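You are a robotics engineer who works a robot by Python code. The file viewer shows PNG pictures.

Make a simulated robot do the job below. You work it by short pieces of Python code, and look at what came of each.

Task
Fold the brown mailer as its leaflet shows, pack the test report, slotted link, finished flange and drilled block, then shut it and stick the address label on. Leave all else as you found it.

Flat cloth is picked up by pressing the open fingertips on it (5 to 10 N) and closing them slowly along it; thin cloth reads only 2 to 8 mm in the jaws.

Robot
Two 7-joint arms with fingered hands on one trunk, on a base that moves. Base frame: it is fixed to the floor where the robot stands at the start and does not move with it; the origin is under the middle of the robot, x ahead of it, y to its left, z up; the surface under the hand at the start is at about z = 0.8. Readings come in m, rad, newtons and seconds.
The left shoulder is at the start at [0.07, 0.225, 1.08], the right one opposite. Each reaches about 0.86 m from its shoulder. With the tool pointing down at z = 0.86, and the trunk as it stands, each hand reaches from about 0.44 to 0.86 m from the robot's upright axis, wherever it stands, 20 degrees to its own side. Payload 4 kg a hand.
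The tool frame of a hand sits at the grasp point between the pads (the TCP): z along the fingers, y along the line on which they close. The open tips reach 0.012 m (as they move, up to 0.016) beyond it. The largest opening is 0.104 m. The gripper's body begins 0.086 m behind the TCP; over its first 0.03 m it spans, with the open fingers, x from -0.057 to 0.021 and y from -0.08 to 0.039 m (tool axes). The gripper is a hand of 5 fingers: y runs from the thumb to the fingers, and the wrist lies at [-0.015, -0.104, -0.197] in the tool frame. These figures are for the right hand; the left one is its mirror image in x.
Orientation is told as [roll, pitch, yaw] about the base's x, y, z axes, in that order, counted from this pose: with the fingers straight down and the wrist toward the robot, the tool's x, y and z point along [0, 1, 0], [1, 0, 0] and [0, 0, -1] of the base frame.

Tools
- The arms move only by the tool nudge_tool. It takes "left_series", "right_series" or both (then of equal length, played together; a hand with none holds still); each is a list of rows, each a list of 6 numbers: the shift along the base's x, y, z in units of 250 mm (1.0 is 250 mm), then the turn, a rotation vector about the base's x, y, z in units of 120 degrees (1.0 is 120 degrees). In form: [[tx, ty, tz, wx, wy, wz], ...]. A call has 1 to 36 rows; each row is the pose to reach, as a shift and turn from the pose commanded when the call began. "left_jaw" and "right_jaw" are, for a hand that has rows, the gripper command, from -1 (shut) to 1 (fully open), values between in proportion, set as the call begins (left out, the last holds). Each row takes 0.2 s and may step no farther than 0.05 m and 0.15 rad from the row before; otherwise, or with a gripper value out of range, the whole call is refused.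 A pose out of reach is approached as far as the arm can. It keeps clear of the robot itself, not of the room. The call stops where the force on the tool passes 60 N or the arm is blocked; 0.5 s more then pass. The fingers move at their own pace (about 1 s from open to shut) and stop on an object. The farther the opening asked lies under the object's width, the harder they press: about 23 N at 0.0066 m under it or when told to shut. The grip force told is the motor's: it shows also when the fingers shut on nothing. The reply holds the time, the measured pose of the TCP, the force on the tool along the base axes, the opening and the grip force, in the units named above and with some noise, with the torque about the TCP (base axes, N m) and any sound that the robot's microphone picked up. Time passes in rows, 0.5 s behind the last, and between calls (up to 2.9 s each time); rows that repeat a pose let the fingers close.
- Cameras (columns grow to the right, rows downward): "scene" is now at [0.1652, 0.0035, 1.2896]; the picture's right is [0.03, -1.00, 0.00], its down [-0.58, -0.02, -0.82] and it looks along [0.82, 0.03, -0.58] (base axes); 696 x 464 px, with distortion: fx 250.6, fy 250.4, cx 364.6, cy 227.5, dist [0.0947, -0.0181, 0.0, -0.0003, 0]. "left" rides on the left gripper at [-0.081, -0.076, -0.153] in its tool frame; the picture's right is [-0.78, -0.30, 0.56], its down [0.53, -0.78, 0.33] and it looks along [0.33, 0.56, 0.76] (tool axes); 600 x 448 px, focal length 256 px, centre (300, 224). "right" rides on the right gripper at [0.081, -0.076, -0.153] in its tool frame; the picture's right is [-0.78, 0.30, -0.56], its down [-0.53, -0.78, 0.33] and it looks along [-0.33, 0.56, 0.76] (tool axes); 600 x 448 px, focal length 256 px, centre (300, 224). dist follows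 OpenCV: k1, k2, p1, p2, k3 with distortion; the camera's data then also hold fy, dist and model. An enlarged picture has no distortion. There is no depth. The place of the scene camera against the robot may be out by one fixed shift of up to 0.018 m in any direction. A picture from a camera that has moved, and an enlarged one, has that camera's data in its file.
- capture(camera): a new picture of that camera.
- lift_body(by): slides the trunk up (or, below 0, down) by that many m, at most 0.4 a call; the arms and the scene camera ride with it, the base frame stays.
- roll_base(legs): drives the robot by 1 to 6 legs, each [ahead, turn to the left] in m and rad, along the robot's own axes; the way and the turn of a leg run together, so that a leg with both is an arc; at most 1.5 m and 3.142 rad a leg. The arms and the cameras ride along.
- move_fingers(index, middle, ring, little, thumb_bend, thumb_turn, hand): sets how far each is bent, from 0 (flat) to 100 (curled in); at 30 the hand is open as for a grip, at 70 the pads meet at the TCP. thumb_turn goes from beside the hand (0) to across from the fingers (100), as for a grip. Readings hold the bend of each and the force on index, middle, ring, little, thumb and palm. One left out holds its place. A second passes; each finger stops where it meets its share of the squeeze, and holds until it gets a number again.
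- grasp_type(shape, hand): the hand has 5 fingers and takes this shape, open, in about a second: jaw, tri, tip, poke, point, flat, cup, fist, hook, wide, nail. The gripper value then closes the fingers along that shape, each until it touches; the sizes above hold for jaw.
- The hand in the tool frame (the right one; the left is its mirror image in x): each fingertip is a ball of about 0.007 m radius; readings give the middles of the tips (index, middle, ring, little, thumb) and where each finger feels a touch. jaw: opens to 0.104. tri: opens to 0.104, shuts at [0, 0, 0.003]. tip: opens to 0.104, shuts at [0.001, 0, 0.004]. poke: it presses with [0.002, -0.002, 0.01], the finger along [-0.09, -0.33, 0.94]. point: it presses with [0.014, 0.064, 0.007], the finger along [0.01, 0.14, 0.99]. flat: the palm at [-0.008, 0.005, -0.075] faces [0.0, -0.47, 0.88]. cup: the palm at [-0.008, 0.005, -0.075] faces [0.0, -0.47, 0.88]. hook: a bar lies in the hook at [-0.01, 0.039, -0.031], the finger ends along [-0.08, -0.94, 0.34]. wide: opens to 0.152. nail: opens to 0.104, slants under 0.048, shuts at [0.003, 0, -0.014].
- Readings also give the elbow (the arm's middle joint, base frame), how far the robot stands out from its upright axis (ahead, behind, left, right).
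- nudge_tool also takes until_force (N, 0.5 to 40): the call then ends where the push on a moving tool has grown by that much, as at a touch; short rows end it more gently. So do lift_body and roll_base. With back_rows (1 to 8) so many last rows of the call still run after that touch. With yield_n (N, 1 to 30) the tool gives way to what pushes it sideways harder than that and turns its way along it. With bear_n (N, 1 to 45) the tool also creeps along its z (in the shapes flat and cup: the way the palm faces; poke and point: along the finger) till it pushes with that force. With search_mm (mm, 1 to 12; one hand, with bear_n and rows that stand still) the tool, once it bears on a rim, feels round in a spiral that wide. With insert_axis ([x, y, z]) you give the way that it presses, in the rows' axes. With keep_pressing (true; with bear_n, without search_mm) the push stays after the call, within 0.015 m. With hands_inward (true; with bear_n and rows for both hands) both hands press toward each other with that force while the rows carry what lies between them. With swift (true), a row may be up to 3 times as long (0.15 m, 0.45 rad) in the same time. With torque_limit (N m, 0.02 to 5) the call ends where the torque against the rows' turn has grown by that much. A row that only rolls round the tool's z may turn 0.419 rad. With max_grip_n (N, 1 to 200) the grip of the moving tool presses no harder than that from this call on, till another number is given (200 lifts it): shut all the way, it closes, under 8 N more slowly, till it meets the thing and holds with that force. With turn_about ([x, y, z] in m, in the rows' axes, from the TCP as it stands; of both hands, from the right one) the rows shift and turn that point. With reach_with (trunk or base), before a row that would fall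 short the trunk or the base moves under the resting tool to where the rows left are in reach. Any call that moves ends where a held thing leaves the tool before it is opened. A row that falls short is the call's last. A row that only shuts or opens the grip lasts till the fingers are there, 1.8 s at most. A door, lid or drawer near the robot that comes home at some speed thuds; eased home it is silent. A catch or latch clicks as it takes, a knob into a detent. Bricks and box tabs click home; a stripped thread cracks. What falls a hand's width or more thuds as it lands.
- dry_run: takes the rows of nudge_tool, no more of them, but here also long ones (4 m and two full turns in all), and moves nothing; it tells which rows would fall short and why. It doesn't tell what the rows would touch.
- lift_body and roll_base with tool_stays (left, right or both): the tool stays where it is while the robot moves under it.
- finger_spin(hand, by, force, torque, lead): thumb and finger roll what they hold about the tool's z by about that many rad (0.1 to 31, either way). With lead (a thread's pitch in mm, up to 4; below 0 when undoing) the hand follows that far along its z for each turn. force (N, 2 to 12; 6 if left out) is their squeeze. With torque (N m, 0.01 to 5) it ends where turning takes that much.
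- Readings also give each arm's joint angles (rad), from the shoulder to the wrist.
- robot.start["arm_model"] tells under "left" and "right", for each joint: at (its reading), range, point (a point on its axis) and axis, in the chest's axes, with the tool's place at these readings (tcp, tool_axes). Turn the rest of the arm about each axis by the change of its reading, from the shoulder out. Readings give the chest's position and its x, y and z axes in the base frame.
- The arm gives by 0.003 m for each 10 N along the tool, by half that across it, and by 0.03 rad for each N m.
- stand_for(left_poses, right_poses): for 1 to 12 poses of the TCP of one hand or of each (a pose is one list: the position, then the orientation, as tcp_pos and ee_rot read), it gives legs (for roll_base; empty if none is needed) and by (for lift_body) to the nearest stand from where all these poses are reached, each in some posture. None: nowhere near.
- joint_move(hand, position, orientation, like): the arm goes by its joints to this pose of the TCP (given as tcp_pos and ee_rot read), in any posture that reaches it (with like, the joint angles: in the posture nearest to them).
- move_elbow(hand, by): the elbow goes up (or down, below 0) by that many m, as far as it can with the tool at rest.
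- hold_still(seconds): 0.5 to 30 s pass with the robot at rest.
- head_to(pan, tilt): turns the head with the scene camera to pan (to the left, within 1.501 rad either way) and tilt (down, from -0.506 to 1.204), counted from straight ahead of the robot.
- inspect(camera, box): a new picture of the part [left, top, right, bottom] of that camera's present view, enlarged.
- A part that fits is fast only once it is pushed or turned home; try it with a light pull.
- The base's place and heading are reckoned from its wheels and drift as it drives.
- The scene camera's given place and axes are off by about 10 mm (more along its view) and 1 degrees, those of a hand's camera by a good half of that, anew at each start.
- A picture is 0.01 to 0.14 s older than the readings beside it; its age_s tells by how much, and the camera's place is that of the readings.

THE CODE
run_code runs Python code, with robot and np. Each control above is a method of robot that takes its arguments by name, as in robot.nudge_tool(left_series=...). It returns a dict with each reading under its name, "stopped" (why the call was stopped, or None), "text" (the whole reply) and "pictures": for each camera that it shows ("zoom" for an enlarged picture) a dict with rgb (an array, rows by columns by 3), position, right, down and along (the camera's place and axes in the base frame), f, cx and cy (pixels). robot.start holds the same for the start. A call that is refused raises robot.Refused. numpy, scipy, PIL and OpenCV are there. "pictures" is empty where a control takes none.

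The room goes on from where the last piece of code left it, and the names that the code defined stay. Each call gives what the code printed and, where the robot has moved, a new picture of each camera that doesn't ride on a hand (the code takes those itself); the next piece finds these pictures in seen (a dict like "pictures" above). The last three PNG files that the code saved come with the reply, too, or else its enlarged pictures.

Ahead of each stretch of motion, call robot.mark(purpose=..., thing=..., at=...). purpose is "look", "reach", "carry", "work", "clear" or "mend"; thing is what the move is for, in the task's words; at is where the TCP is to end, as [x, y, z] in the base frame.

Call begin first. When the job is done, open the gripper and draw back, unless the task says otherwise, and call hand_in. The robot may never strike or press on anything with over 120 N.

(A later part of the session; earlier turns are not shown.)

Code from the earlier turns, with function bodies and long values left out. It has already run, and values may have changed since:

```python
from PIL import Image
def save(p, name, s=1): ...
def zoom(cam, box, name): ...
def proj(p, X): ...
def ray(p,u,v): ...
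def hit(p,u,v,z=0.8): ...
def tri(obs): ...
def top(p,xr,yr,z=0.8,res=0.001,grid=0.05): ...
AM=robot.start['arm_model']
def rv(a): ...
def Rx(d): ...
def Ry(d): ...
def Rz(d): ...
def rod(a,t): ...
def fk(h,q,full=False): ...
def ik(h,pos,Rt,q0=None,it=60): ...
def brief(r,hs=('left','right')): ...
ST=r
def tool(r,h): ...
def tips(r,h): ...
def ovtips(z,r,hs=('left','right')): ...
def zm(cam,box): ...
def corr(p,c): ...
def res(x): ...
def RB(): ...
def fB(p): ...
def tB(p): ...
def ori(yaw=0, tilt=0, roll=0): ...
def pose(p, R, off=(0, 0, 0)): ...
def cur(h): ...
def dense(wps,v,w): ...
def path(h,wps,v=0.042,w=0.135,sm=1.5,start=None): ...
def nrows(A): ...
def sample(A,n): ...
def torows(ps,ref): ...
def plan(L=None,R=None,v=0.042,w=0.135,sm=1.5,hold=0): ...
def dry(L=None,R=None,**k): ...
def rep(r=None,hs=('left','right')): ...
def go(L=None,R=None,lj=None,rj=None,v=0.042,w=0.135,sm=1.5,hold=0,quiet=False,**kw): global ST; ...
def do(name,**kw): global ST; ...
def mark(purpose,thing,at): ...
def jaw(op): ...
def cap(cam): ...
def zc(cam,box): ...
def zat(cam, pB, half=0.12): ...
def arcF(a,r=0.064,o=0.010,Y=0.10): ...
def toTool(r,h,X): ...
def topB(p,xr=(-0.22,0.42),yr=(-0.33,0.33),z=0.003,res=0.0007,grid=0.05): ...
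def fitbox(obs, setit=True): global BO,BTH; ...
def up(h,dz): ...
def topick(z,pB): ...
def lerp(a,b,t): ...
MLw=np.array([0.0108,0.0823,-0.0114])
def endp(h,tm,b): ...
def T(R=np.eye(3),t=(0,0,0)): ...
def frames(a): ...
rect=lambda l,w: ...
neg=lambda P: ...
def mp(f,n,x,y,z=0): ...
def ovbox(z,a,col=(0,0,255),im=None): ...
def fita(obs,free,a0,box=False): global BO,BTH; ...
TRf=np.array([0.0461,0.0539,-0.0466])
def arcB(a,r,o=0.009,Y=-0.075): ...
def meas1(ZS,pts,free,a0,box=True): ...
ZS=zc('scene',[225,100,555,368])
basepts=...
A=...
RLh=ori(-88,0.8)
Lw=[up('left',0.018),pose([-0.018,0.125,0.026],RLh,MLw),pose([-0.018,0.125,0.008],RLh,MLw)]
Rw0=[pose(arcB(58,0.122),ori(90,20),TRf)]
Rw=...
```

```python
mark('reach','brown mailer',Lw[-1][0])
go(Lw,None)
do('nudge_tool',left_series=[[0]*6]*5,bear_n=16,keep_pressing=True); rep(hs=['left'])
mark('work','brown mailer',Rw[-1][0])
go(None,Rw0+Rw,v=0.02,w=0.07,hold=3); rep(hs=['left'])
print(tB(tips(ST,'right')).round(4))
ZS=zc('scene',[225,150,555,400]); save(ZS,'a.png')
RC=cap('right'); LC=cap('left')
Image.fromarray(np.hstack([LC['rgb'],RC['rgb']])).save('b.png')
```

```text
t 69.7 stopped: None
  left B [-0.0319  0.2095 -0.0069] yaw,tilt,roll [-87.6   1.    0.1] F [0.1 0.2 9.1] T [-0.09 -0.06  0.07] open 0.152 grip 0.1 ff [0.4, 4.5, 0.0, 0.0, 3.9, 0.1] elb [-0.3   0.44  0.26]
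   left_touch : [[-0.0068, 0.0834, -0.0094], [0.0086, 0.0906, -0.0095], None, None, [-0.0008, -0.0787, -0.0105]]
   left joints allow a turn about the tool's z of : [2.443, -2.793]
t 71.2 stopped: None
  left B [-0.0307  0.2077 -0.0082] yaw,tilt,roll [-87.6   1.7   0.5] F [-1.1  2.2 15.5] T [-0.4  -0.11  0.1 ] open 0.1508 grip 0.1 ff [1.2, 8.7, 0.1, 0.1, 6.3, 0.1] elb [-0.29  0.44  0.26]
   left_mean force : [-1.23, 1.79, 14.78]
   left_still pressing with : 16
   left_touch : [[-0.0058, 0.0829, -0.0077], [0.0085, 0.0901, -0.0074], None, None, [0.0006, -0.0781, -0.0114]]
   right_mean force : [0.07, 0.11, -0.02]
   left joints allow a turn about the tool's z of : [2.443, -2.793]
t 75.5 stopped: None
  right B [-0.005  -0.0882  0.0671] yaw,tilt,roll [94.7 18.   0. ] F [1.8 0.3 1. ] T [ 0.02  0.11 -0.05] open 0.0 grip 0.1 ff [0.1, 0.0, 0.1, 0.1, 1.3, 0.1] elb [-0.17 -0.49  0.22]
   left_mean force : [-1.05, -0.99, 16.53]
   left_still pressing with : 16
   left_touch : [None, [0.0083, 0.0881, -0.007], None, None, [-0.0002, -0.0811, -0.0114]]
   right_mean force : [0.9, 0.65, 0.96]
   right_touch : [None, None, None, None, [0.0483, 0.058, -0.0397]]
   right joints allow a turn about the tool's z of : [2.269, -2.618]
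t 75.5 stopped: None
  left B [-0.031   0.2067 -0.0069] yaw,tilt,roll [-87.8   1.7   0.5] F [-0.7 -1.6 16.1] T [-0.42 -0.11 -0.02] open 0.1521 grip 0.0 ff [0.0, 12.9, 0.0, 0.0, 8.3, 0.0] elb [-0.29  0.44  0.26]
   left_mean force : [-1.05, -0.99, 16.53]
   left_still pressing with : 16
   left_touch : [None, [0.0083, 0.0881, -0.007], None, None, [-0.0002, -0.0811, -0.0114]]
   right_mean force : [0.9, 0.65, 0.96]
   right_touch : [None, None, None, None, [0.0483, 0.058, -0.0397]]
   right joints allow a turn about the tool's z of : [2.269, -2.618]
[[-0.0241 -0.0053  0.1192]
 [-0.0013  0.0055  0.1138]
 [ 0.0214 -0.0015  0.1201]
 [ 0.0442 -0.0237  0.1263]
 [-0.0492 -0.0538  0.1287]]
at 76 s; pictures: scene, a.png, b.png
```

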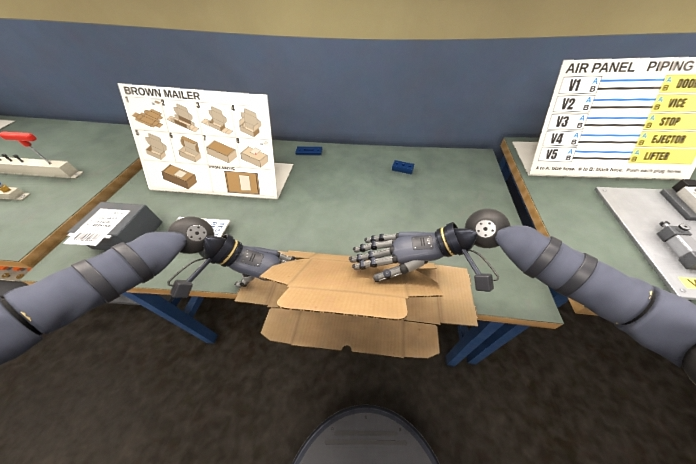

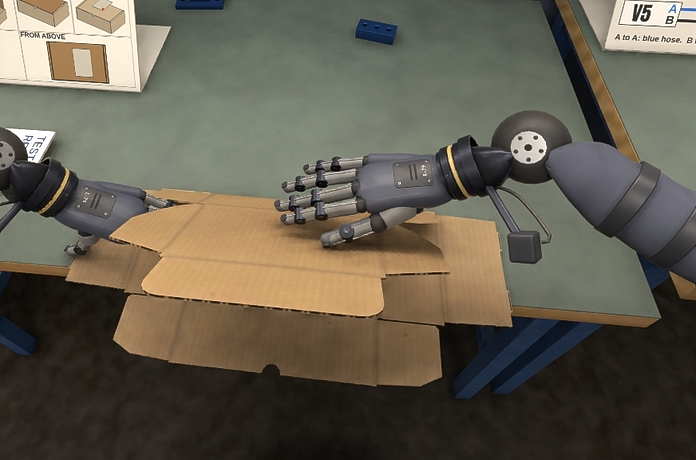

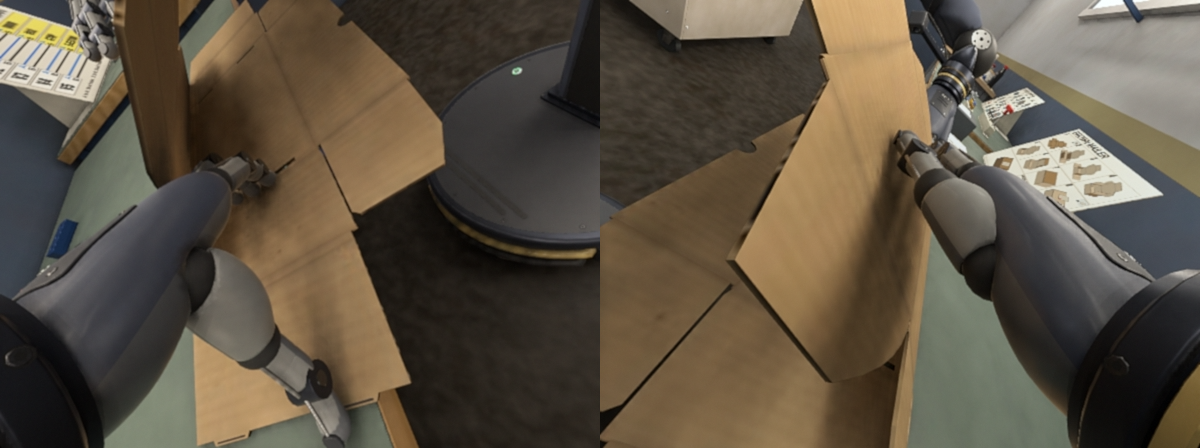

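```python
Rw=[pose(arcB(146,0.185,Y=-0.055),ori(95,18),TRf)]
mark('work','brown mailer',Rw[-1][0])
go(None,Rw,v=0.012,hold=1); rep(hs=['left'])
Rw=[pose(arcB(a,r,Y=y),ori(yw,tl),TRf) for a,r,yw,tl,y in [(130,0.18,95,20,-0.055),(112,0.165,93,22,-0.06),(96,0.145,92,22,-0.07),(80,0.135,90,22,-0.09)]]
Rw+=[pose([0.112,-0.27,0.135],ori(85,20),TRf)]
mark('clear','brown mailer',Rw[-1][0])
go(None,Rw,v=0.035); rep(hs=['left'])
ZS=zc('scene',[225,120,555,368]); save(ZS,'a.png')
RC=cap('right'); LC=cap('left')
Image.fromarray(np.hstack([LC['rgb'],RC['rgb']])).save('b.png')
```

```text
t 77.0 stopped: None
  right B [-0.0176 -0.0868  0.0522] yaw,tilt,roll [95.1 17.8  0.2] F [1.1 0.3 1.8] T [ 0.03  0.13 -0.1 ] open 0.0 grip 0.1 ff [0.1, 0.1, 0.1, 0.1, 2.1, 0.0] elb [-0.17 -0.49  0.22]
   left_still pressing with : 16
   left_touch : [None, [0.0087, 0.0874, -0.0062], [0.0301, 0.0594, -0.0719], None, [0.0, -0.0807, -0.0116]]
   right_touch : [None, None, None, None, [0.0461, 0.0591, -0.0396]]
   right joints allow a turn about the tool's z of : [2.269, -2.793]
t 77.0 stopped: None
  left B [-0.0311  0.2066 -0.007 ] yaw,tilt,roll [-87.8   1.9   0.3] F [-1.7 -0.8 16.7] T [-0.61 -0.12  0.01] open 0.152 grip 0.1 ff [0.0, 14.0, 0.8, 0.2, 6.9, 0.0] elb [-0.29  0.44  0.26]
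   left_still pressing with : 16
   left_touch : [None, [0.0087, 0.0874, -0.0062], [0.0301, 0.0594, -0.0719], None, [0.0, -0.0807, -0.0116]]
   right_touch : [None, None, None, None, [0.0461, 0.0591, -0.0396]]
   right joints allow a turn about the tool's z of : [2.269, -2.793]
t 80.6 stopped: None
  right B [ 0.1549 -0.3124  0.0729] yaw,tilt,roll [85.1 20.1 -0.2] F [ 0.  -0.3 -0.1] T [ 0.    0.   -0.03] open 0.0 grip 0.1 ff [0.0, 0.0, 0.0, 0.0, 0.0, 0.0] elb [-0.15 -0.49  0.26]
   left_still pressing with : 16
   left_touch : [None, [0.0096, 0.087, -0.0066], None, None, [-0.0004, -0.081, -0.0121]]
   right joints allow a turn about the tool's z of : [1.047, -0.873]
t 80.6 stopped: None
  left B [-0.0309  0.2063 -0.0069] yaw,tilt,roll [-87.8   1.8   0.3] F [-0.6 -1.  17. ] T [-0.54 -0.13 -0.01] open 0.1521 grip 0.1 ff [0.1, 14.7, 0.0, 0.1, 7.1, 0.0] elb [-0.3   0.44  0.26]
   left_still pressing with : 16
   left_touch : [None, [0.0096, 0.087, -0.0066], None, None, [-0.0004, -0.081, -0.0121]]
   right joints allow a turn about the tool's z of : [1.047, -0.873]
at 81 s; pictures: scene, a.png, b.png
```

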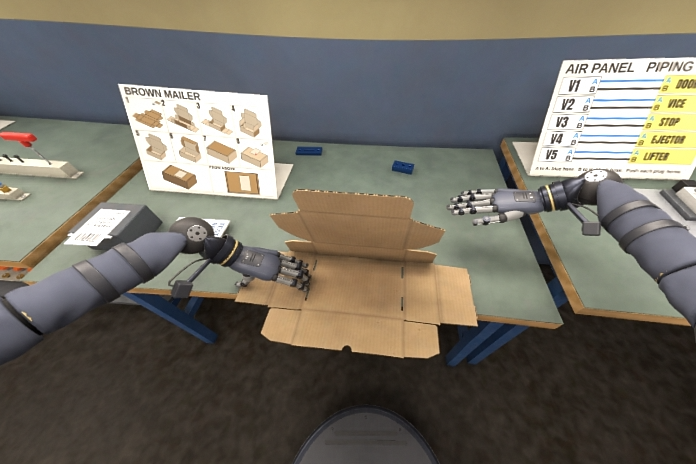

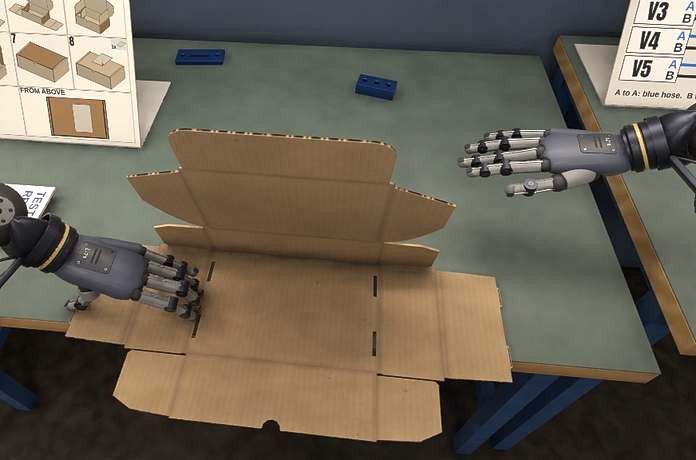

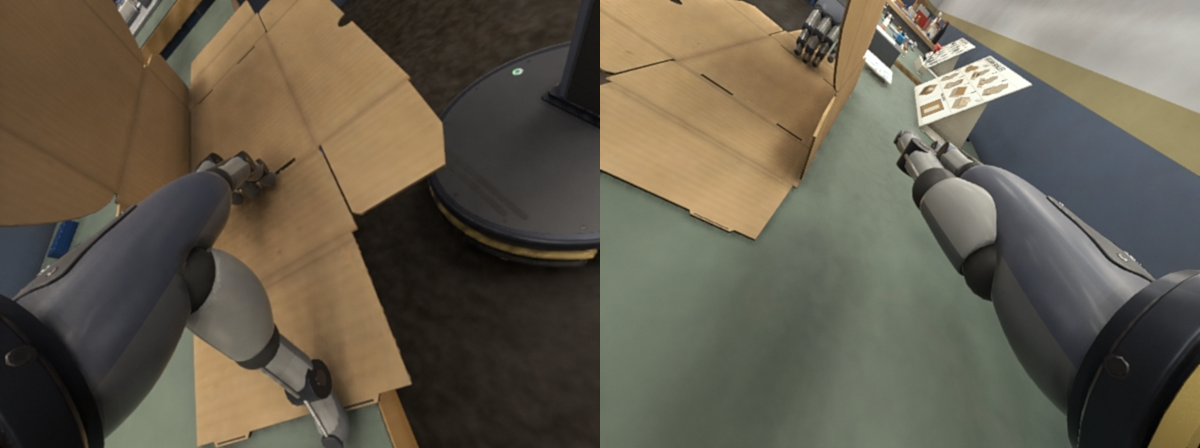

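```python
A=fita([(ZS,u,v,m) for u,v,m in [(374.5,343,('base',-0.0423,-0.1173)),(375.5,286,('base',0.0423,-0.1173)),(211,271,('base',0.0423,0.1173)),(511,382,('iR',0.0741,-0.0732)),(497,277,('iR',0.0741,0.0732)),(376,441,('F',0.076,0.121)),(171,420,('F',0.076,-0.121)),(456,204,('dR',0.0696,0.1244)),(128,176,('dL',0.0696,-0.1244)),(438,251,('eBR',0.075,0.059)),(155,226,('eBL',0.075,-0.059)),(181,169,('lid',0.155,0.113)),(392,184,('lid',0.155,-0.113))]]+[(RC,155,237,('iR',0.0741,0.0732)),(RC,216,136,('eBR',0.075,0.059))],['B','lid','dR'],{'B':95},box=True)
Image.fromarray(ovbox(ZS,A)).save('a.png');Image.fromarray(np.hstack([ovbox(LC,A),ovbox(RC,A)])).save('b.png')
```

```text
{'B': 100.2, 'lid': 3.5, 'dR': 1.5} res [-0.5  1.6 -0.5  0.6 -0.5  0.3  1.1  1.2 -2.3  1.5 -0.4  1.3 -3.8 -2.4  0.8 -0.  -3.7  0.4  1.6  0.5 -1.7  0.7 -3.6 -1.8  2.4 -0.3 -0.2  6.4 -1.   5.6]
box moved [0.0001 0.0011 0.    ] -0.38
edge X at Y=+-0.2: [-0.0537, -0.0482]
at 81 s; pictures: a.png, b.png
```

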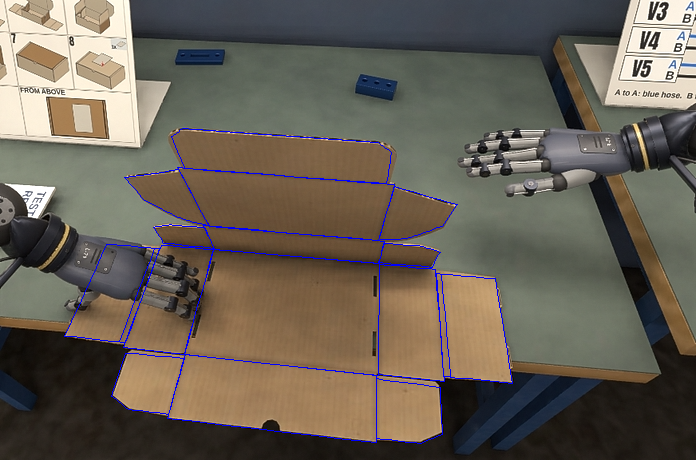

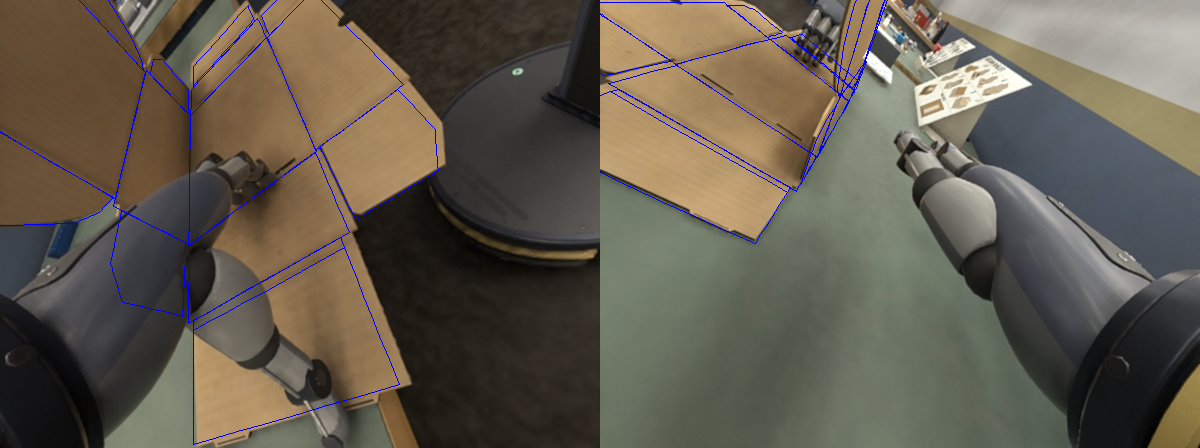

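```python
mark('reach','brown mailer',fB([-0.14,-0.06,-0.03]))
do('grasp_type',shape='point',hand='right'); print(ST['right_fingertips'],ST['right_bend'])
ZS=zat('scene',tB(cur('right')[0])+[0,0,0.07],0.14); Image.fromarray(ovtips(ZS,ST)).save('a.png')
RC=cap('right'); Image.fromarray(ovtips(RC,ST)).save('b.png')
```

```text
[[0.0134, 0.0636, 0.0003], [-0.0106, -0.0071, -0.0549], [-0.0246, -0.0098, -0.0588], [-0.0387, -0.0107, -0.0622], [0.0184, 0.0325, -0.0265]] [28.0, 98.0, 98.0, 96.0, 96.0, 58.0]
at 82 s; pictures: scene, a.png, b.png
```

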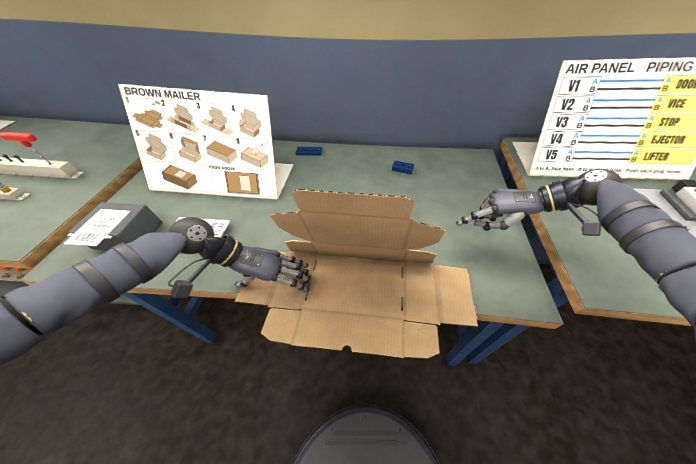

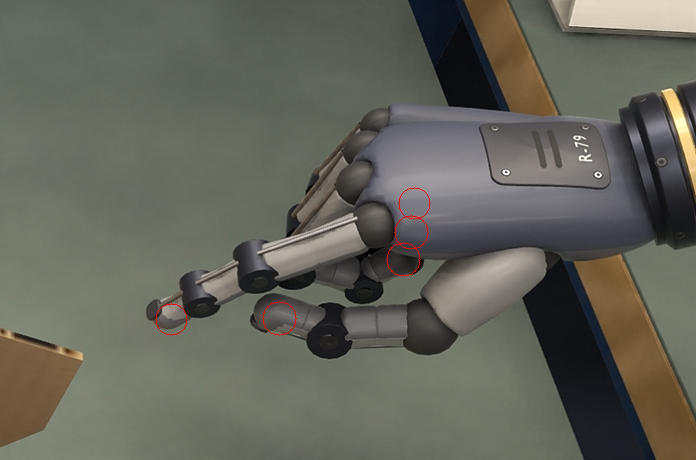

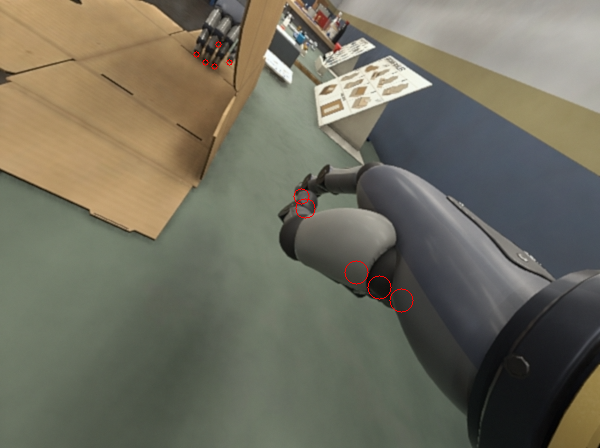

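```python
IRp=np.array([0.0134,0.0636,0.0003])
RLh=ori(-80,0.8)
Lw=[up('left',0.016),pose([0.0,0.028,0.010],RLh),pose([0.0,0.028,-0.004],RLh)]
Rw=[pose([-0.03,-0.28,0.09],ori(72,25),IRp),pose([-0.185,-0.20,0.05],ori(60,42),IRp),pose([-0.19,-0.08,-0.035],ori(48,53),IRp),pose([-0.146,-0.035,-0.030],ori(42,55),IRp)]
dry(Lw,Rw)
Rw2=[pose(arcF(a,r,o,-0.035),ori(yw,tl),IRp) for a,r,o,yw,tl in [(0,0.065,0.014,42,55),(20,0.064,0.011,42,55),(40,0.063,0.009,40,52),(60,0.063,0.009,38,46),(80,0.063,0.009,36,38),(100,0.063,0.009,34,30),(118,0.063,0.009,32,22),(133,0.063,0.008,30,15)]]
dry(Lw,Rw+Rw2)
```

```text
rows 17 every row is in reach
left fingertips at the last pose, as now bent (base frame): [[0.589, -0.412, 0.801], [0.605, -0.407, 0.8], [0.62, -0.402, 0.804], [0.636, -0.39, 0.826], [0.535, -0.255, 0.804]]
right fingertips at the last pose, as now bent (base frame): [[0.433, -0.421, 0.77], [0.4, -0.503, 0.744], [0.409, -0.517, 0.744], [0.418, -0.527, 0.744], [0.406, -0.45, 0.76]]
rows 24 right hand would fall short: row 24 (row 24: joint 5 at its end (1 is at the shoulder); short by 0.005 m and 0.052 rad; another posture of the arm reaches the last pose; with reach_with the robot looks for a place from which the rows are in reach)
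left fingertips at the last pose, as now bent (base frame): [[0.589, -0.412, 0.801], [0.605, -0.407, 0.8], [0.62, -0.402, 0.804], [0.636, -0.39, 0.826], [0.535, -0.255, 0.804]]
right fingertips at the last pose, as now bent (base frame): [[0.534, -0.402, 0.855], [0.487, -0.474, 0.889], [0.493, -0.488, 0.893], [0.501, -0.499, 0.895], [0.503, -0.423, 0.873]]
at 82 s; pictures: scene
```

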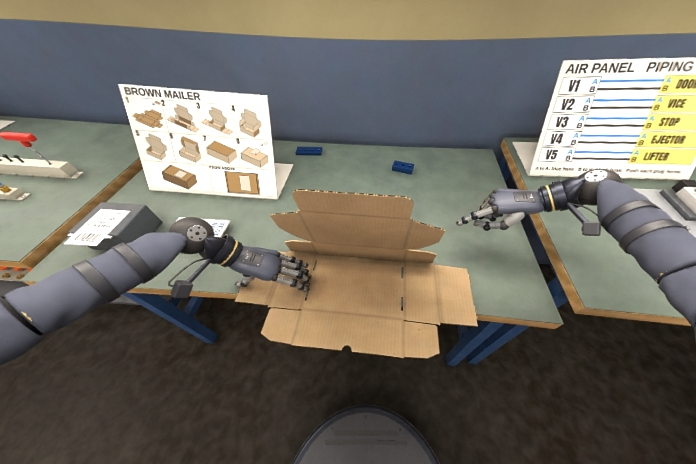

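```python
def chest():
    return np.array(ST['chest position']),np.array(ST['chest axes']).T
def simik(h,wps,step=3,v=0.042,w=0.135):
    c,C=chest(); q=np.array(ST[h+'_joint angles']); A=path(h,wps,v,w); ps=sample(A,nrows(A))
    for i,(p,R) in enumerate(ps):
        q,e,pts=ik(h,C.T@(p-c),C.T@R,q)
        if i%step==0 or i==len(ps)-1 or e>1e-3: print(i,q.round(2),round(e,4),'elb',tB(c+C@pts[3]).round(2),'wr',tB(c+C@pts[5]).round(2))
print(ST['right_joint angles'],ST['left_joint angles'])
simik('right',Rw+Rw2)
for yw0,yw1,t0,t1 in [(42,45,55,18),(50,50,50,15),(42,30,45,15),(35,30,48,18)]:
    Rw=[pose([-0.03,-0.28,0.09],ori(72,25),IRp),pose([-0.185,-0.20,0.05],ori(60,t0-12),IRp),pose([-0.19,-0.08,-0.035],ori(yw0+5,t0-2),IRp),pose([-0.146,-0.035,-0.030],ori(yw0,t0),IRp)]
    Rw2=[pose(arcF(a,r,o,-0.035),ori(yw0+(yw1-yw0)*a/133,t0+(t1-t0)*max(0,a-30)/103),IRp) for a,r,o in [(0,0.065,0.014),(20,0.064,0.011),(40,0.063,0.009),(60,0.063,0.009),(80,0.063,0.009),(100,0.063,0.009),(118,0.063,0.009),(133,0.063,0.008)]]
    print(yw0,yw1,t0,t1); r=robot.dry_run(right_series=torows(plan(None,Rw+Rw2)['right'],cur('right'))); print(r['text'].split('\n')[0])
```

```text
[0.873, 0.808, -0.801, 0.981, 2.066, -1.36, -1.534] [0.754, 0.988, -1.105, 1.623, 1.799, -1.075, -1.297]
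0 [ 0.82  0.86 -0.78  1.07  2.09 -1.32 -1.51] 0.0 elb [-0.17 -0.51  0.25] wr [ 0.14 -0.48  0.22]
3 [ 0.3   1.25 -0.62  1.64  2.35 -0.92 -1.52] 0.0002 elb [-0.28 -0.59  0.29] wr [ 0.   -0.5   0.21]
6 [-0.86  1.4   0.14  1.98  2.86 -0.57 -2.06] 0.0 elb [-0.36 -0.62  0.35] wr [-0.14 -0.49  0.17]
9 [-1.    0.96  0.05  2.1   2.76 -0.56 -2.34] 0.0 elb [-0.48 -0.57  0.28] wr [-0.27 -0.44  0.1 ]
12 [-0.81  0.53 -0.23  1.9   2.67 -0.61 -2.59] 0.0001 elb [-0.54 -0.47  0.18] wr [-0.32 -0.35 -0.  ]
15 [-0.67  0.18 -0.32  1.71  2.64 -0.62 -2.77] 0.0 elb [-0.54 -0.36  0.13] wr [-0.32 -0.24 -0.05]
18 [-0.7   0.31 -0.45  2.17  2.56 -0.   -2.64] 0.0002 elb [-0.54 -0.4   0.14] wr [-0.3  -0.22  0.08]
21 [-0.3   0.44 -0.69  2.39  2.86  0.89 -2.68] 0.0001 elb [-0.43 -0.42  0.1 ] wr [-0.24 -0.18  0.18]
22 [ 0.39  0.72 -1.33  2.39  2.86  1.25 -2.04] 0.0037 elb [-0.24 -0.48  0.16] wr [-0.23 -0.17  0.19]
23 [ 0.14  0.6  -1.07  2.38  2.86  1.24 -2.28] 0.0126 elb [-0.3  -0.46  0.12] wr [-0.23 -0.16  0.19]
42 45 55 18
every row is in reach
50 50 50 15
every row is in reach
42 30 45 15
right hand would fall short: row 22 (row 22: joint 5 at its end (1 is at the shoulder); short by 0.009 m and 0.052 rad; another posture of the arm reaches the last pose; with reach_with the robot looks for a place from which the rows are in reach)
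35 30 48 18
every row is in reach
at 82 s; pictures: scene
```

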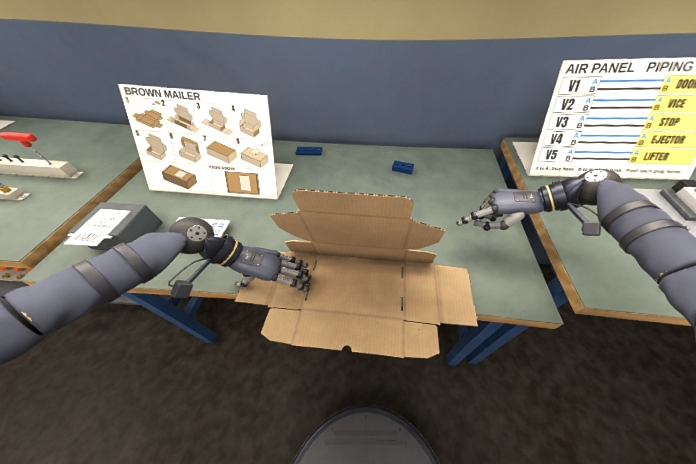

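```python
for yw0,yw1,t0,t1,ro in [(50,52,50,15,0),(50,52,50,15,15),(50,52,50,15,-10)]:
    Rw=[pose([-0.03,-0.28,0.09],ori(72,25),IRp),pose([-0.185,-0.20,0.05],ori(60,t0-12,ro/2),IRp),pose([-0.19,-0.08,-0.035],ori(yw0+5,t0-2,ro),IRp),pose([-0.146,-0.03,-0.032],ori(yw0,t0,ro),IRp)]
    Rw2=[pose(arcF(a,r,o,-0.03),ori(yw0+(yw1-yw0)*a/133,t0+(t1-t0)*max(0,a-30)/103,ro),IRp) for a,r,o in [(0,0.065,0.014),(20,0.064,0.011),(40,0.063,0.009),(60,0.063,0.009),(80,0.063,0.009),(100,0.063,0.009),(118,0.063,0.009),(133,0.063,0.008)]]
    print(yw0,yw1,t0,t1,ro); r=robot.dry_run(right_series=torows(plan(None,Rw+Rw2)['right'],cur('right'))); print(r['text'].split('\n')[0]); simik('right',Rw+Rw2,step=4)
```

```text
50 52 50 15 0
every row is in reach
0 [ 0.82  0.86 -0.78  1.07  2.09 -1.32 -1.51] 0.0 elb [-0.17 -0.51  0.25] wr [ 0.14 -0.48  0.22]
4 [ 0.05  1.4  -0.54  1.78  2.56 -0.76 -1.68] 0.0 elb [-0.31 -0.61  0.33] wr [-0.05 -0.51  0.2 ]
8 [-1.02  1.14  0.14  2.13  2.78 -0.48 -2.21] 0.0001 elb [-0.44 -0.6   0.31] wr [-0.23 -0.46  0.13]
12 [-0.77  0.64 -0.29  1.96  2.63 -0.51 -2.5 ] 0.0001 elb [-0.52 -0.5   0.19] wr [-0.31 -0.35  0.02]
16 [-0.6   0.39 -0.44  1.92  2.56 -0.36 -2.56] 0.0 elb [-0.51 -0.42  0.13] wr [-0.29 -0.25  0.01]
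20 [ 0.69  0.97 -1.6   2.35  2.86  0.72 -1.95] 0.0001 elb [-0.21 -0.53  0.24] wr [-0.19 -0.23  0.18]
22 [ 1.63  0.62 -2.49  2.3   2.86  0.84 -1.23] 0.0001 elb [-0.07 -0.44  0.4 ] wr [-0.15 -0.22  0.2 ]
50 52 50 15 15
every row is in reach
0 [ 0.82  0.86 -0.78  1.08  2.09 -1.32 -1.51] 0.0 elb [-0.17 -0.51  0.25] wr [ 0.14 -0.48  0.22]
4 [ 0.03  1.41 -0.53  1.79  2.58 -0.75 -1.7 ] 0.0 elb [-0.31 -0.61  0.34] wr [-0.05 -0.51  0.2 ]
8 [-1.    1.15  0.11  2.11  2.79 -0.51 -2.12] 0.0001 elb [-0.43 -0.6   0.31] wr [-0.22 -0.46  0.13]
12 [-0.74  0.68 -0.33  1.93  2.68 -0.53 -2.32] 0.0001 elb [-0.5  -0.51  0.19] wr [-0.3  -0.35  0.01]
16 [-0.58  0.41 -0.47  1.88  2.63 -0.37 -2.37] 0.0 elb [-0.5  -0.43  0.13] wr [-0.29 -0.25 -0.  ]
20 [ 0.8   1.01 -1.68  2.28  2.86  0.49 -1.64] 0.0 elb [-0.2  -0.54  0.26] wr [-0.17 -0.25  0.17]
22 [ 1.48  0.82 -2.3   2.21  2.86  0.49 -1.22] 0.0 elb [-0.11 -0.49  0.36] wr [-0.12 -0.24  0.19]
50 52 50 15 -10
every row is in reach
0 [ 0.82  0.86 -0.78  1.07  2.09 -1.32 -1.51] 0.0 elb [-0.16 -0.51  0.25] wr [ 0.14 -0.48  0.22]
4 [ 0.06  1.4  -0.54  1.78  2.55 -0.77 -1.67] 0.0 elb [-0.31 -0.61  0.33] wr [-0.05 -0.51  0.2 ]
8 [-1.04  1.13  0.16  2.14  2.76 -0.46 -2.25] 0.0001 elb [-0.44 -0.6   0.31] wr [-0.23 -0.46  0.13]
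12 [-0.79  0.6  -0.26  1.97  2.58 -0.51 -2.61] 0.0001 elb [-0.53 -0.49  0.19] wr [-0.31 -0.35  0.02]
16 [-0.62  0.38 -0.42  1.95  2.49 -0.35 -2.67] 0.0 elb [-0.52 -0.42  0.13] wr [-0.29 -0.25  0.01]
20 [ 0.47  0.91 -1.39  2.38  2.86  0.83 -2.24] 0.0001 elb [-0.24 -0.53  0.21] wr [-0.21 -0.22  0.18]
22 [ 1.66  0.48 -2.57  2.34  2.86  1.07 -1.26] 0.0058 elb [-0.05 -0.4   0.41] wr [-0.17 -0.2   0.2 ]
at 82 s; pictures: scene
```

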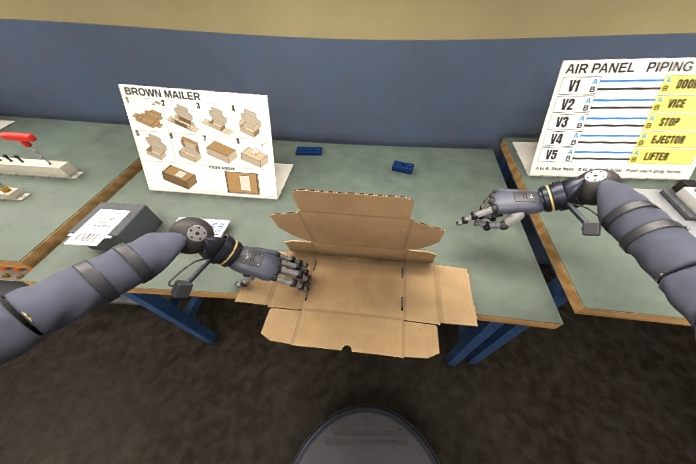

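```python
def ik2(h,pos,Rt,q0,it=40,qn=None):
    m=AM[h]; lo,hi=np.array(m['range']).T; q=np.array(q0,float)
    q,e,pts=ik(h,pos,Rt,q)
    s=1 if h=='left' else -1
    for k in range(3):
        p,R,pts,axs=fk(h,q,True); J=np.vstack([np.cross(axs,p-pts).T,0.3*axs.T]); n=np.linalg.svd(J)[2][-1]
        def cost(qq):
            P=fk(h,qq,True)[2]; u=P[5]-P[1]; u/=np.linalg.norm(u); el=P[3]-P[1]; el-=u*(u@el); el/=np.linalg.norm(el)
            d=np.array([-0.1,0.8*s,-0.6]); return -el@d
        g=(cost(q+0.01*n)-cost(q-0.01*n))/0.02
        q2,e2,pts2=ik(h,pos,Rt,q-np.clip(g*0.8,-0.08,0.08)*n)
        if e2<=max(e,5e-4): q,e,pts=q2,e2,pts2
    return q,e,pts
def simik(h,wps,step=3,v=0.042,w=0.135):
    c,C=chest(); q=np.array(ST[h+'_joint angles']); A=path(h,wps,v,w); ps=sample(A,nrows(A))
    for i,(p,R) in enumerate(ps):
        q,e,pts=ik2(h,C.T@(p-c),C.T@R,q)
        if i%step==0 or i==len(ps)-1 or e>1e-3: print(i,q.round(2),round(e,4),'elb',tB(c+C@pts[3]).round(2),'wr',tB(c+C@pts[5]).round(2))
for yw0,yw1,t0,t1,ro in [(50,52,50,15,15),(62,60,40,12,20),(62,60,40,12,0),(45,45,32,10,0)]:
    Rw=[pose([-0.03,-0.28,0.09],ori(72,25),IRp),pose([-0.185,-0.20,0.05],ori(65,t0-8,ro/2),IRp),pose([-0.19,-0.08,-0.035],ori(yw0+3,t0-2,ro),IRp),pose([-0.146,-0.03,-0.032],ori(yw0,t0,ro),IRp)]
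    Rw2=[pose(arcF(a,r,o,-0.03),ori(yw0+(yw1-yw0)*a/133,t0+(t1-t0)*max(0,a-30)/103,ro),IRp) for a,r,o in [(0,0.065,0.014),(20,0.064,0.011),(40,0.063,0.009),(60,0.063,0.009),(80,0.063,0.009),(100,0.063,0.009),(118,0.063,0.009),(133,0.063,0.008)]]
    print(yw0,yw1,t0,t1,ro); simik('right',Rw+Rw2,step=4)
```

```text
50 52 50 15 15
0 [ 0.77  0.82 -0.65  1.08  1.99 -1.37 -1.48] 0.0002 elb [-0.17 -0.5   0.24] wr [ 0.14 -0.48  0.22]
4 [-0.21  0.96  0.11  1.79  1.97 -1.13 -1.31] 0.0003 elb [-0.36 -0.56  0.21] wr [-0.05 -0.51  0.2 ]
8 [-0.82  0.83  0.2   2.04  2.26 -0.81 -1.7 ] 0.0 elb [-0.49 -0.55  0.23] wr [-0.21 -0.47  0.11]
12 [-0.7   0.71 -0.4   1.9   2.83 -0.54 -2.45] 0.0 elb [-0.49 -0.51  0.19] wr [-0.3  -0.35  0.  ]
16 [-0.54  0.47 -0.54  1.89  2.86 -0.34 -2.56] 0.0001 elb [-0.49 -0.44  0.13] wr [-0.29 -0.25 -0.  ]
20 [ 0.8   1.01 -1.68  2.28  2.86  0.49 -1.65] 0.0 elb [-0.2  -0.54  0.26] wr [-0.17 -0.25  0.17]
22 [ 1.48  0.82 -2.3   2.21  2.86  0.49 -1.22] 0.0 elb [-0.11 -0.49  0.36] wr [-0.12 -0.24  0.19]
62 60 40 12 20
0 [ 0.77  0.82 -0.65  1.07  1.99 -1.37 -1.48] 0.0002 elb [-0.17 -0.5   0.24] wr [ 0.14 -0.48  0.22]
4 [-0.2   0.96  0.11  1.78  1.97 -1.13 -1.31] 0.0003 elb [-0.35 -0.56  0.21] wr [-0.05 -0.51  0.2 ]
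8 [-0.83  0.85  0.26  2.12  2.06 -0.81 -1.44] 0.0001 elb [-0.48 -0.55  0.24] wr [-0.2  -0.46  0.14]
12 [-0.59  0.89 -0.44  2.    2.43 -0.44 -1.87] 0.0003 elb [-0.44 -0.55  0.21] wr [-0.25 -0.37  0.04]
16 [-0.21  0.8  -0.83  1.99  2.69 -0.16 -2.02] 0.0 elb [-0.38 -0.52  0.16] wr [-0.23 -0.27  0.04]
20 [ 1.51  0.85 -2.29  2.13  2.86  0.19 -1.22] 0.0002 elb [-0.11 -0.5   0.37] wr [-0.09 -0.25  0.19]
21 [ 1.58  0.8  -2.35  2.09  2.86  0.16 -1.15] 0.0001 elb [-0.1  -0.49  0.39] wr [-0.08 -0.25  0.19]
62 60 40 12 0
0 [ 0.77  0.82 -0.65  1.07  1.99 -1.37 -1.48] 0.0002 elb [-0.17 -0.5   0.24] wr [ 0.14 -0.48  0.22]
4 [-0.2   0.96  0.1   1.78  1.97 -1.14 -1.31] 0.0003 elb [-0.35 -0.56  0.21] wr [-0.05 -0.51  0.2 ]
8 [-0.88  0.84  0.28  2.16  2.04 -0.76 -1.55] 0.0 elb [-0.49 -0.55  0.24] wr [-0.21 -0.46  0.15]
12 [-0.65  0.85 -0.41  2.05  2.42 -0.35 -2.18] 0.0003 elb [-0.46 -0.54  0.21] wr [-0.27 -0.35  0.05]
16 [-0.27  0.8  -0.79  2.08  2.66 -0.04 -2.35] 0.0 elb [-0.39 -0.52  0.16] wr [-0.24 -0.27  0.06]
20 [ 1.65  0.7  -2.46  2.28  2.86  0.63 -1.35] 0.0 elb [-0.08 -0.46  0.4 ] wr [-0.13 -0.23  0.21]
21 [ 1.75  0.6  -2.55  2.25  2.86  0.61 -1.23] 0.0 elb [-0.07 -0.44  0.43] wr [-0.12 -0.22  0.21]
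45 45 32 10 0
0 [ 0.76  0.82 -0.65  1.08  1.99 -1.37 -1.48] 0.0002 elb [-0.17 -0.5   0.24] wr [ 0.14 -0.48  0.22]
4 [-0.22  0.96  0.12  1.79  1.97 -1.13 -1.3 ] 0.0003 elb [-0.36 -0.56  0.21] wr [-0.05 -0.51  0.2 ]
8 [-0.92  0.85  0.32  2.25  1.84 -0.73 -1.34] 0.0001 elb [-0.49 -0.56  0.25] wr [-0.22 -0.44  0.17]
12 [-0.8   0.72 -0.37  2.2   1.15 -0.09 -1.01] 0.0002 elb [-0.51 -0.52  0.21] wr [-0.32 -0.31  0.08]
16 [-0.69  0.34 -0.43  2.26  0.35 -0.35 -0.41] 0.0002 elb [-0.54 -0.41  0.14] wr [-0.29 -0.22  0.1 ]
20 [ 0.09  0.56 -0.73  2.35  0.27 -1.19  0.32] 0.0 elb [-0.31 -0.45  0.11] wr [-0.17 -0.19  0.22]
at 82 s; pictures: none, as the robot has not moved
```

```python
do('move_fingers',index=4,hand='right'); print(ST['right_fingertips'],ST['right_bend'])
IRs=np.array(ST['right_fingertips'][0])
yw0,yw1,t0,t1=32,32,14,-2
Rw=[pose([-0.03,-0.27,0.09],ori(65,14),IRs),pose([-0.19,-0.19,0.05],ori(48,12),IRs),pose([-0.19,-0.08,-0.03],ori(yw0+3,t0),IRs),pose([-0.146,-0.03,-0.030],ori(yw0,t0),IRs)]
Rw2=[pose(arcF(a,r,o,-0.03),ori(yw0+(yw1-yw0)*a/133,t0+(t1-t0)*max(0,a-30)/103),IRs) for a,r,o in [(0,0.065,0.014),(20,0.064,0.011),(40,0.063,0.009),(60,0.063,0.009),(80,0.063,0.009),(100,0.063,0.009),(118,0.063,0.009),(131,0.063,0.008)]]
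simik('right',Rw+Rw2); dry(Lw,Rw+Rw2)
```

```text
[[0.0111, 0.0884, -0.0163], [-0.011, -0.0072, -0.0578], [-0.025, -0.0093, -0.0617], [-0.0374, -0.0104, -0.0657], [0.0182, 0.0313, -0.0268]] [7.0, 100.0, 100.0, 99.0, 98.0, 87.0]
0 [ 0.77  0.82 -0.66  1.08  1.98 -1.36 -1.47] 0.0002 elb [-0.17 -0.5   0.24] wr [ 0.14 -0.48  0.22]
3 [ 0.07  0.99 -0.12  1.71  1.82 -1.15 -1.16] 0.0 elb [-0.3  -0.56  0.22] wr [-0.   -0.49  0.22]
6 [-0.61  0.86  0.37  2.14  1.6  -1.01 -0.96] 0.0 elb [-0.44 -0.55  0.21] wr [-0.14 -0.47  0.21]
9 [-1.12  0.84  0.33  2.46  1.16 -0.54 -0.66] 0.0 elb [-0.52 -0.56  0.29] wr [-0.27 -0.41  0.19]
12 [-1.07  0.47 -0.11  2.45  0.42 -0.49 -0.39] 0.0 elb [-0.6  -0.46  0.24] wr [-0.34 -0.31  0.15]
15 [-0.85  0.22 -0.47  2.25 -0.26 -0.51  0.06] 0.0002 elb [-0.59 -0.38  0.17] wr [-0.34 -0.2   0.1 ]
18 [-0.44  0.39 -0.79  2.47 -0.38 -1.13  0.41] 0.0 elb [-0.47 -0.41  0.11] wr [-0.3  -0.17  0.19]
21 [ 0.24  0.49 -0.94  2.4   0.14 -1.59  0.66] 0.0003 elb [-0.27 -0.42  0.11] wr [-0.19 -0.15  0.24]
rows 22 right hand would fall short: row 19, 20, 21, 22 (row 19: the arm would meet the robot's body; short by 0.013 m and 0.017 rad; another posture of the arm reaches the last pose; with reach_with the robot looks for a place from which the rows are in reach)
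left fingertips at the last pose, as now bent (base frame): [[0.589, -0.412, 0.801], [0.605, -0.407, 0.8], [0.62, -0.402, 0.804], [0.636, -0.39, 0.826], [0.535, -0.255, 0.804]]
right fingertips at the last pose, as now bent (base frame): [[0.531, -0.398, 0.855], [0.476, -0.477, 0.9], [0.485, -0.489, 0.905], [0.493, -0.499, 0.908], [0.485, -0.431, 0.868]]
at 83 s; pictures: scene
```

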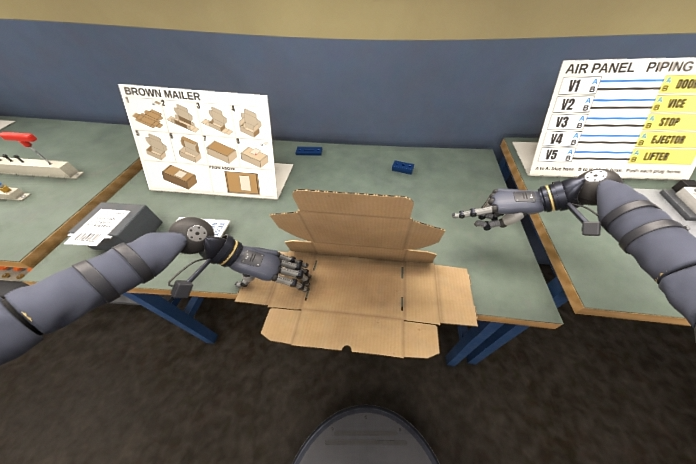

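```python
mark('reach','brown mailer',fB([0.0,0.028,0.012]))
go([up('left',0.016),pose([0.0,0.028,0.014],RLh)],None)
do('roll_base',legs=[[-0.09,0]],tool_stays='left'); rep(); print(ST['robot x, y, heading'])
ZS=zc('scene',[225,100,525,320]); Image.fromarray(ovbox(ZS,A)).save('a.png'); save(ZS,'b.png')
```

```text
t 84.7 stopped: None
  left B [-0.0011  0.0317  0.0065] yaw,tilt,roll [-80.   -0.5  -0.6] F [ 0.5  0.3 -0.3] T [-0.   -0.02 -0.01] open 0.1515 grip 0.0 ff [0.0, 0.1, 0.1, 0.1, 0.0, 0.0] elb [-0.22  0.36  0.23]
   left joints allow a turn about the tool's z of : [2.618, -2.443]
t 87.3 stopped: None
  left B [-0.0039  0.0327  0.0067] yaw,tilt,roll [-79.9  -0.3  -0.5] F [ 0.7  0.3 -0.2] T [0.01 0.03 0.  ] open 0.1515 grip 0.0 ff [0.1, 0.1, 0.1, 0.0, 0.1, 0.0] elb [-0.27  0.31  0.23]
  right B [ 0.0674 -0.3181  0.0711] yaw,tilt,roll [85.7 20.  -0.1] F [-0.3 -0.1 -0.3] T [-0.01  0.01 -0.02] open 0.0472 grip 0.1 ff [0.0, 0.1, 0.0, 0.0, 0.0, 0.0] elb [-0.24 -0.51  0.26]
[0.0465, -0.5427, 0.291]
at 87 s; pictures: scene, a.png, b.png
```

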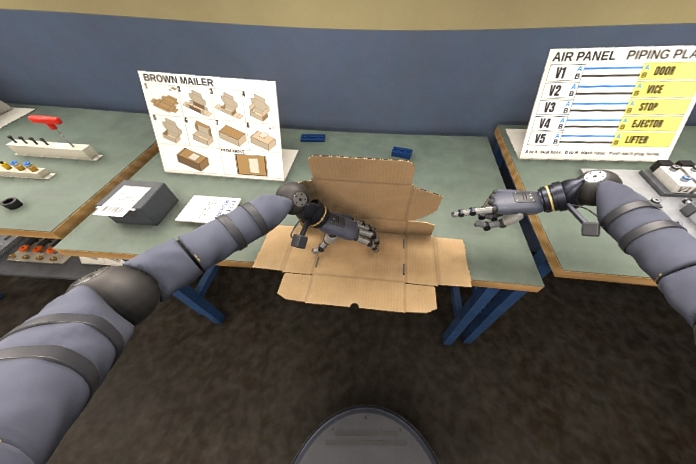

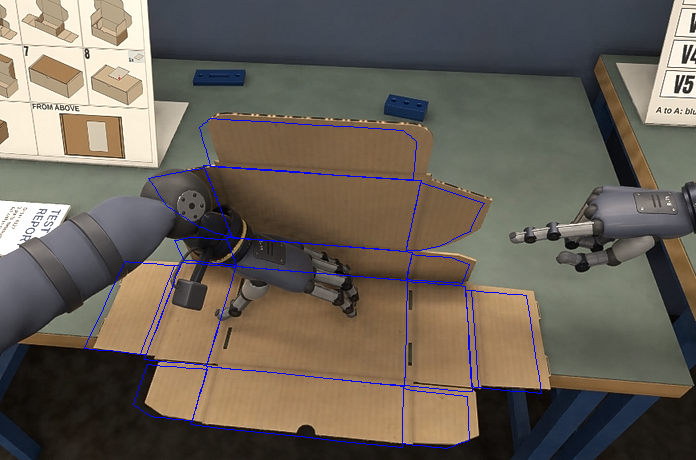

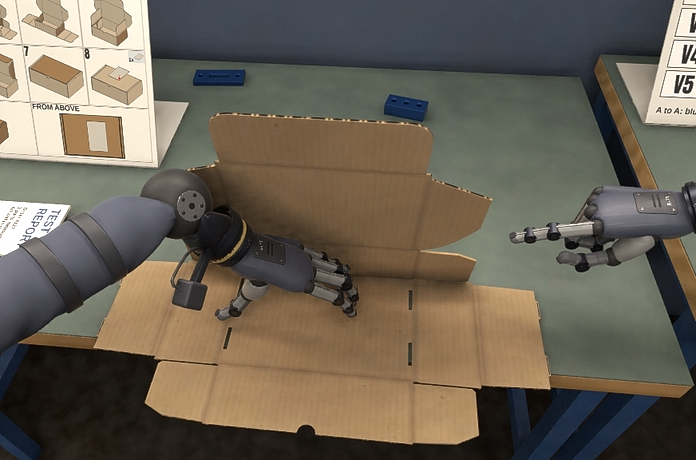

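```python
A=fita([(ZS,u,v,m) for u,v,m in [(410,354,('base',-0.0423,-0.1173)),(411,299,('base',0.0423,-0.1173)),(227.5,338,('base',-0.0423,0.1173)),(550,388,('iR',0.0741,-0.0732)),(535,291,('iR',0.0741,0.0732)),(95,348,('iL',0.0741,0.0732)),(125,262,('iL',0.0741,-0.0732)),(413,445,('F',0.076,0.121)),(200,424,('F',0.076,-0.121)),(493,198,('dR',0.0696,0.1244)),(476,260,('eBR',0.075,0.059)),(216,161,('lid',0.155,0.113)),(429,174,('lid',0.155,-0.113))]],['B','lid'],{'B':95},box=True)
Image.fromarray(ovbox(ZS,A)).save('a.png'); rep()
Lw=[pose([0.0,0.028,-0.004],RLh)]
def frontpaths(yw0,yw1,t0,t1):
    Rw=[pose([-0.05,-0.26,0.09],ori(65,14),IRs),pose([-0.19,-0.19,0.05],ori(48,12),IRs),pose([-0.19,-0.08,-0.03],ori(yw0+3,t0),IRs),pose([-0.146,-0.03,-0.030],ori(yw0,t0),IRs)]
    Rw2=[pose(arcF(a,r,o,-0.03),ori(yw0+(yw1-yw0)*a/133,t0+(t1-t0)*max(0,a-30)/103),IRs) for a,r,o in [(0,0.065,0.014),(20,0.064,0.011),(40,0.063,0.009),(60,0.063,0.009),(80,0.063,0.009),(100,0.063,0.009),(118,0.063,0.009),(131,0.063,0.008)]]
    return Rw,Rw2
Rw,Rw2=frontpaths(28,32,12,-2)
simik('right',Rw+Rw2); dry(None,Rw+Rw2)
```

```text
{'B': 99.8, 'lid': 2.8} res [-0.1  0.3 -0.9  1.  -0.7  1.   0.2  0.5 -2.4  0.2 -2.4  0.9  6.1 -0.6 -0.  -1.2  1.7 -0.4 -0.3 -2.   0.   0.5 -2.4  0.5  1.7  0.5]
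box moved [ 0.0037 -0.0106  0.    ] 0.72
edge X at Y=+-0.2: [-0.0547, -0.0543]
t 87.3 stopped: None
  left B [-0.0071  0.0434  0.0067] yaw,tilt,roll [-80.6  -0.3  -0.5] F [ 0.7  0.3 -0.2] T [0.01 0.03 0.  ] open 0.1515 grip 0.0 ff [0.1, 0.1, 0.1, 0.0, 0.1, 0.0] elb [-0.27  0.32  0.23]
  right B [ 0.0598 -0.3083  0.0711] yaw,tilt,roll [84.9 20.  -0.1] F [-0.3 -0.1 -0.3] T [-0.01  0.01 -0.02] open 0.0472 grip 0.1 ff [0.0, 0.1, 0.0, 0.0, 0.0, 0.0] elb [-0.25 -0.49  0.26]
0 [ 0.76  0.82 -0.66  1.09  1.98 -1.35 -1.46] 0.0002 elb [-0.27 -0.5   0.24] wr [ 0.04 -0.48  0.22]
3 [-0.01  1.   -0.08  1.77  1.74 -1.04 -1.04] 0.0 elb [-0.42 -0.56  0.22] wr [-0.12 -0.48  0.22]
6 [-0.59  0.91  0.16  2.22  1.31 -0.77 -0.65] 0.0001 elb [-0.53 -0.55  0.22] wr [-0.25 -0.41  0.2 ]
9 [-0.67  0.74 -0.2   2.38  0.39 -0.64  0.02] 0.0 elb [-0.58 -0.51  0.2 ] wr [-0.34 -0.31  0.16]
12 [-0.41  0.46 -0.66  2.2  -0.3  -0.81  0.51] 0.0 elb [-0.55 -0.43  0.12] wr [-0.35 -0.19  0.11]
15 [ 0.12  0.59 -0.97  2.34 -0.1  -1.27  0.75] 0.0 elb [-0.4  -0.45  0.12] wr [-0.3  -0.16  0.19]
18 [ 0.45  0.53 -0.89  2.15  0.38 -1.44  0.61] 0.0 elb [-0.31 -0.42  0.14] wr [-0.19 -0.15  0.24]
rows 19 every row is in reach
right fingertips at the last pose, as now bent (base frame): [[0.539, -0.412, 0.861], [0.482, -0.494, 0.902], [0.491, -0.506, 0.907], [0.499, -0.515, 0.91], [0.49, -0.448, 0.87]]
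at 87 s; pictures: scene, a.png
```

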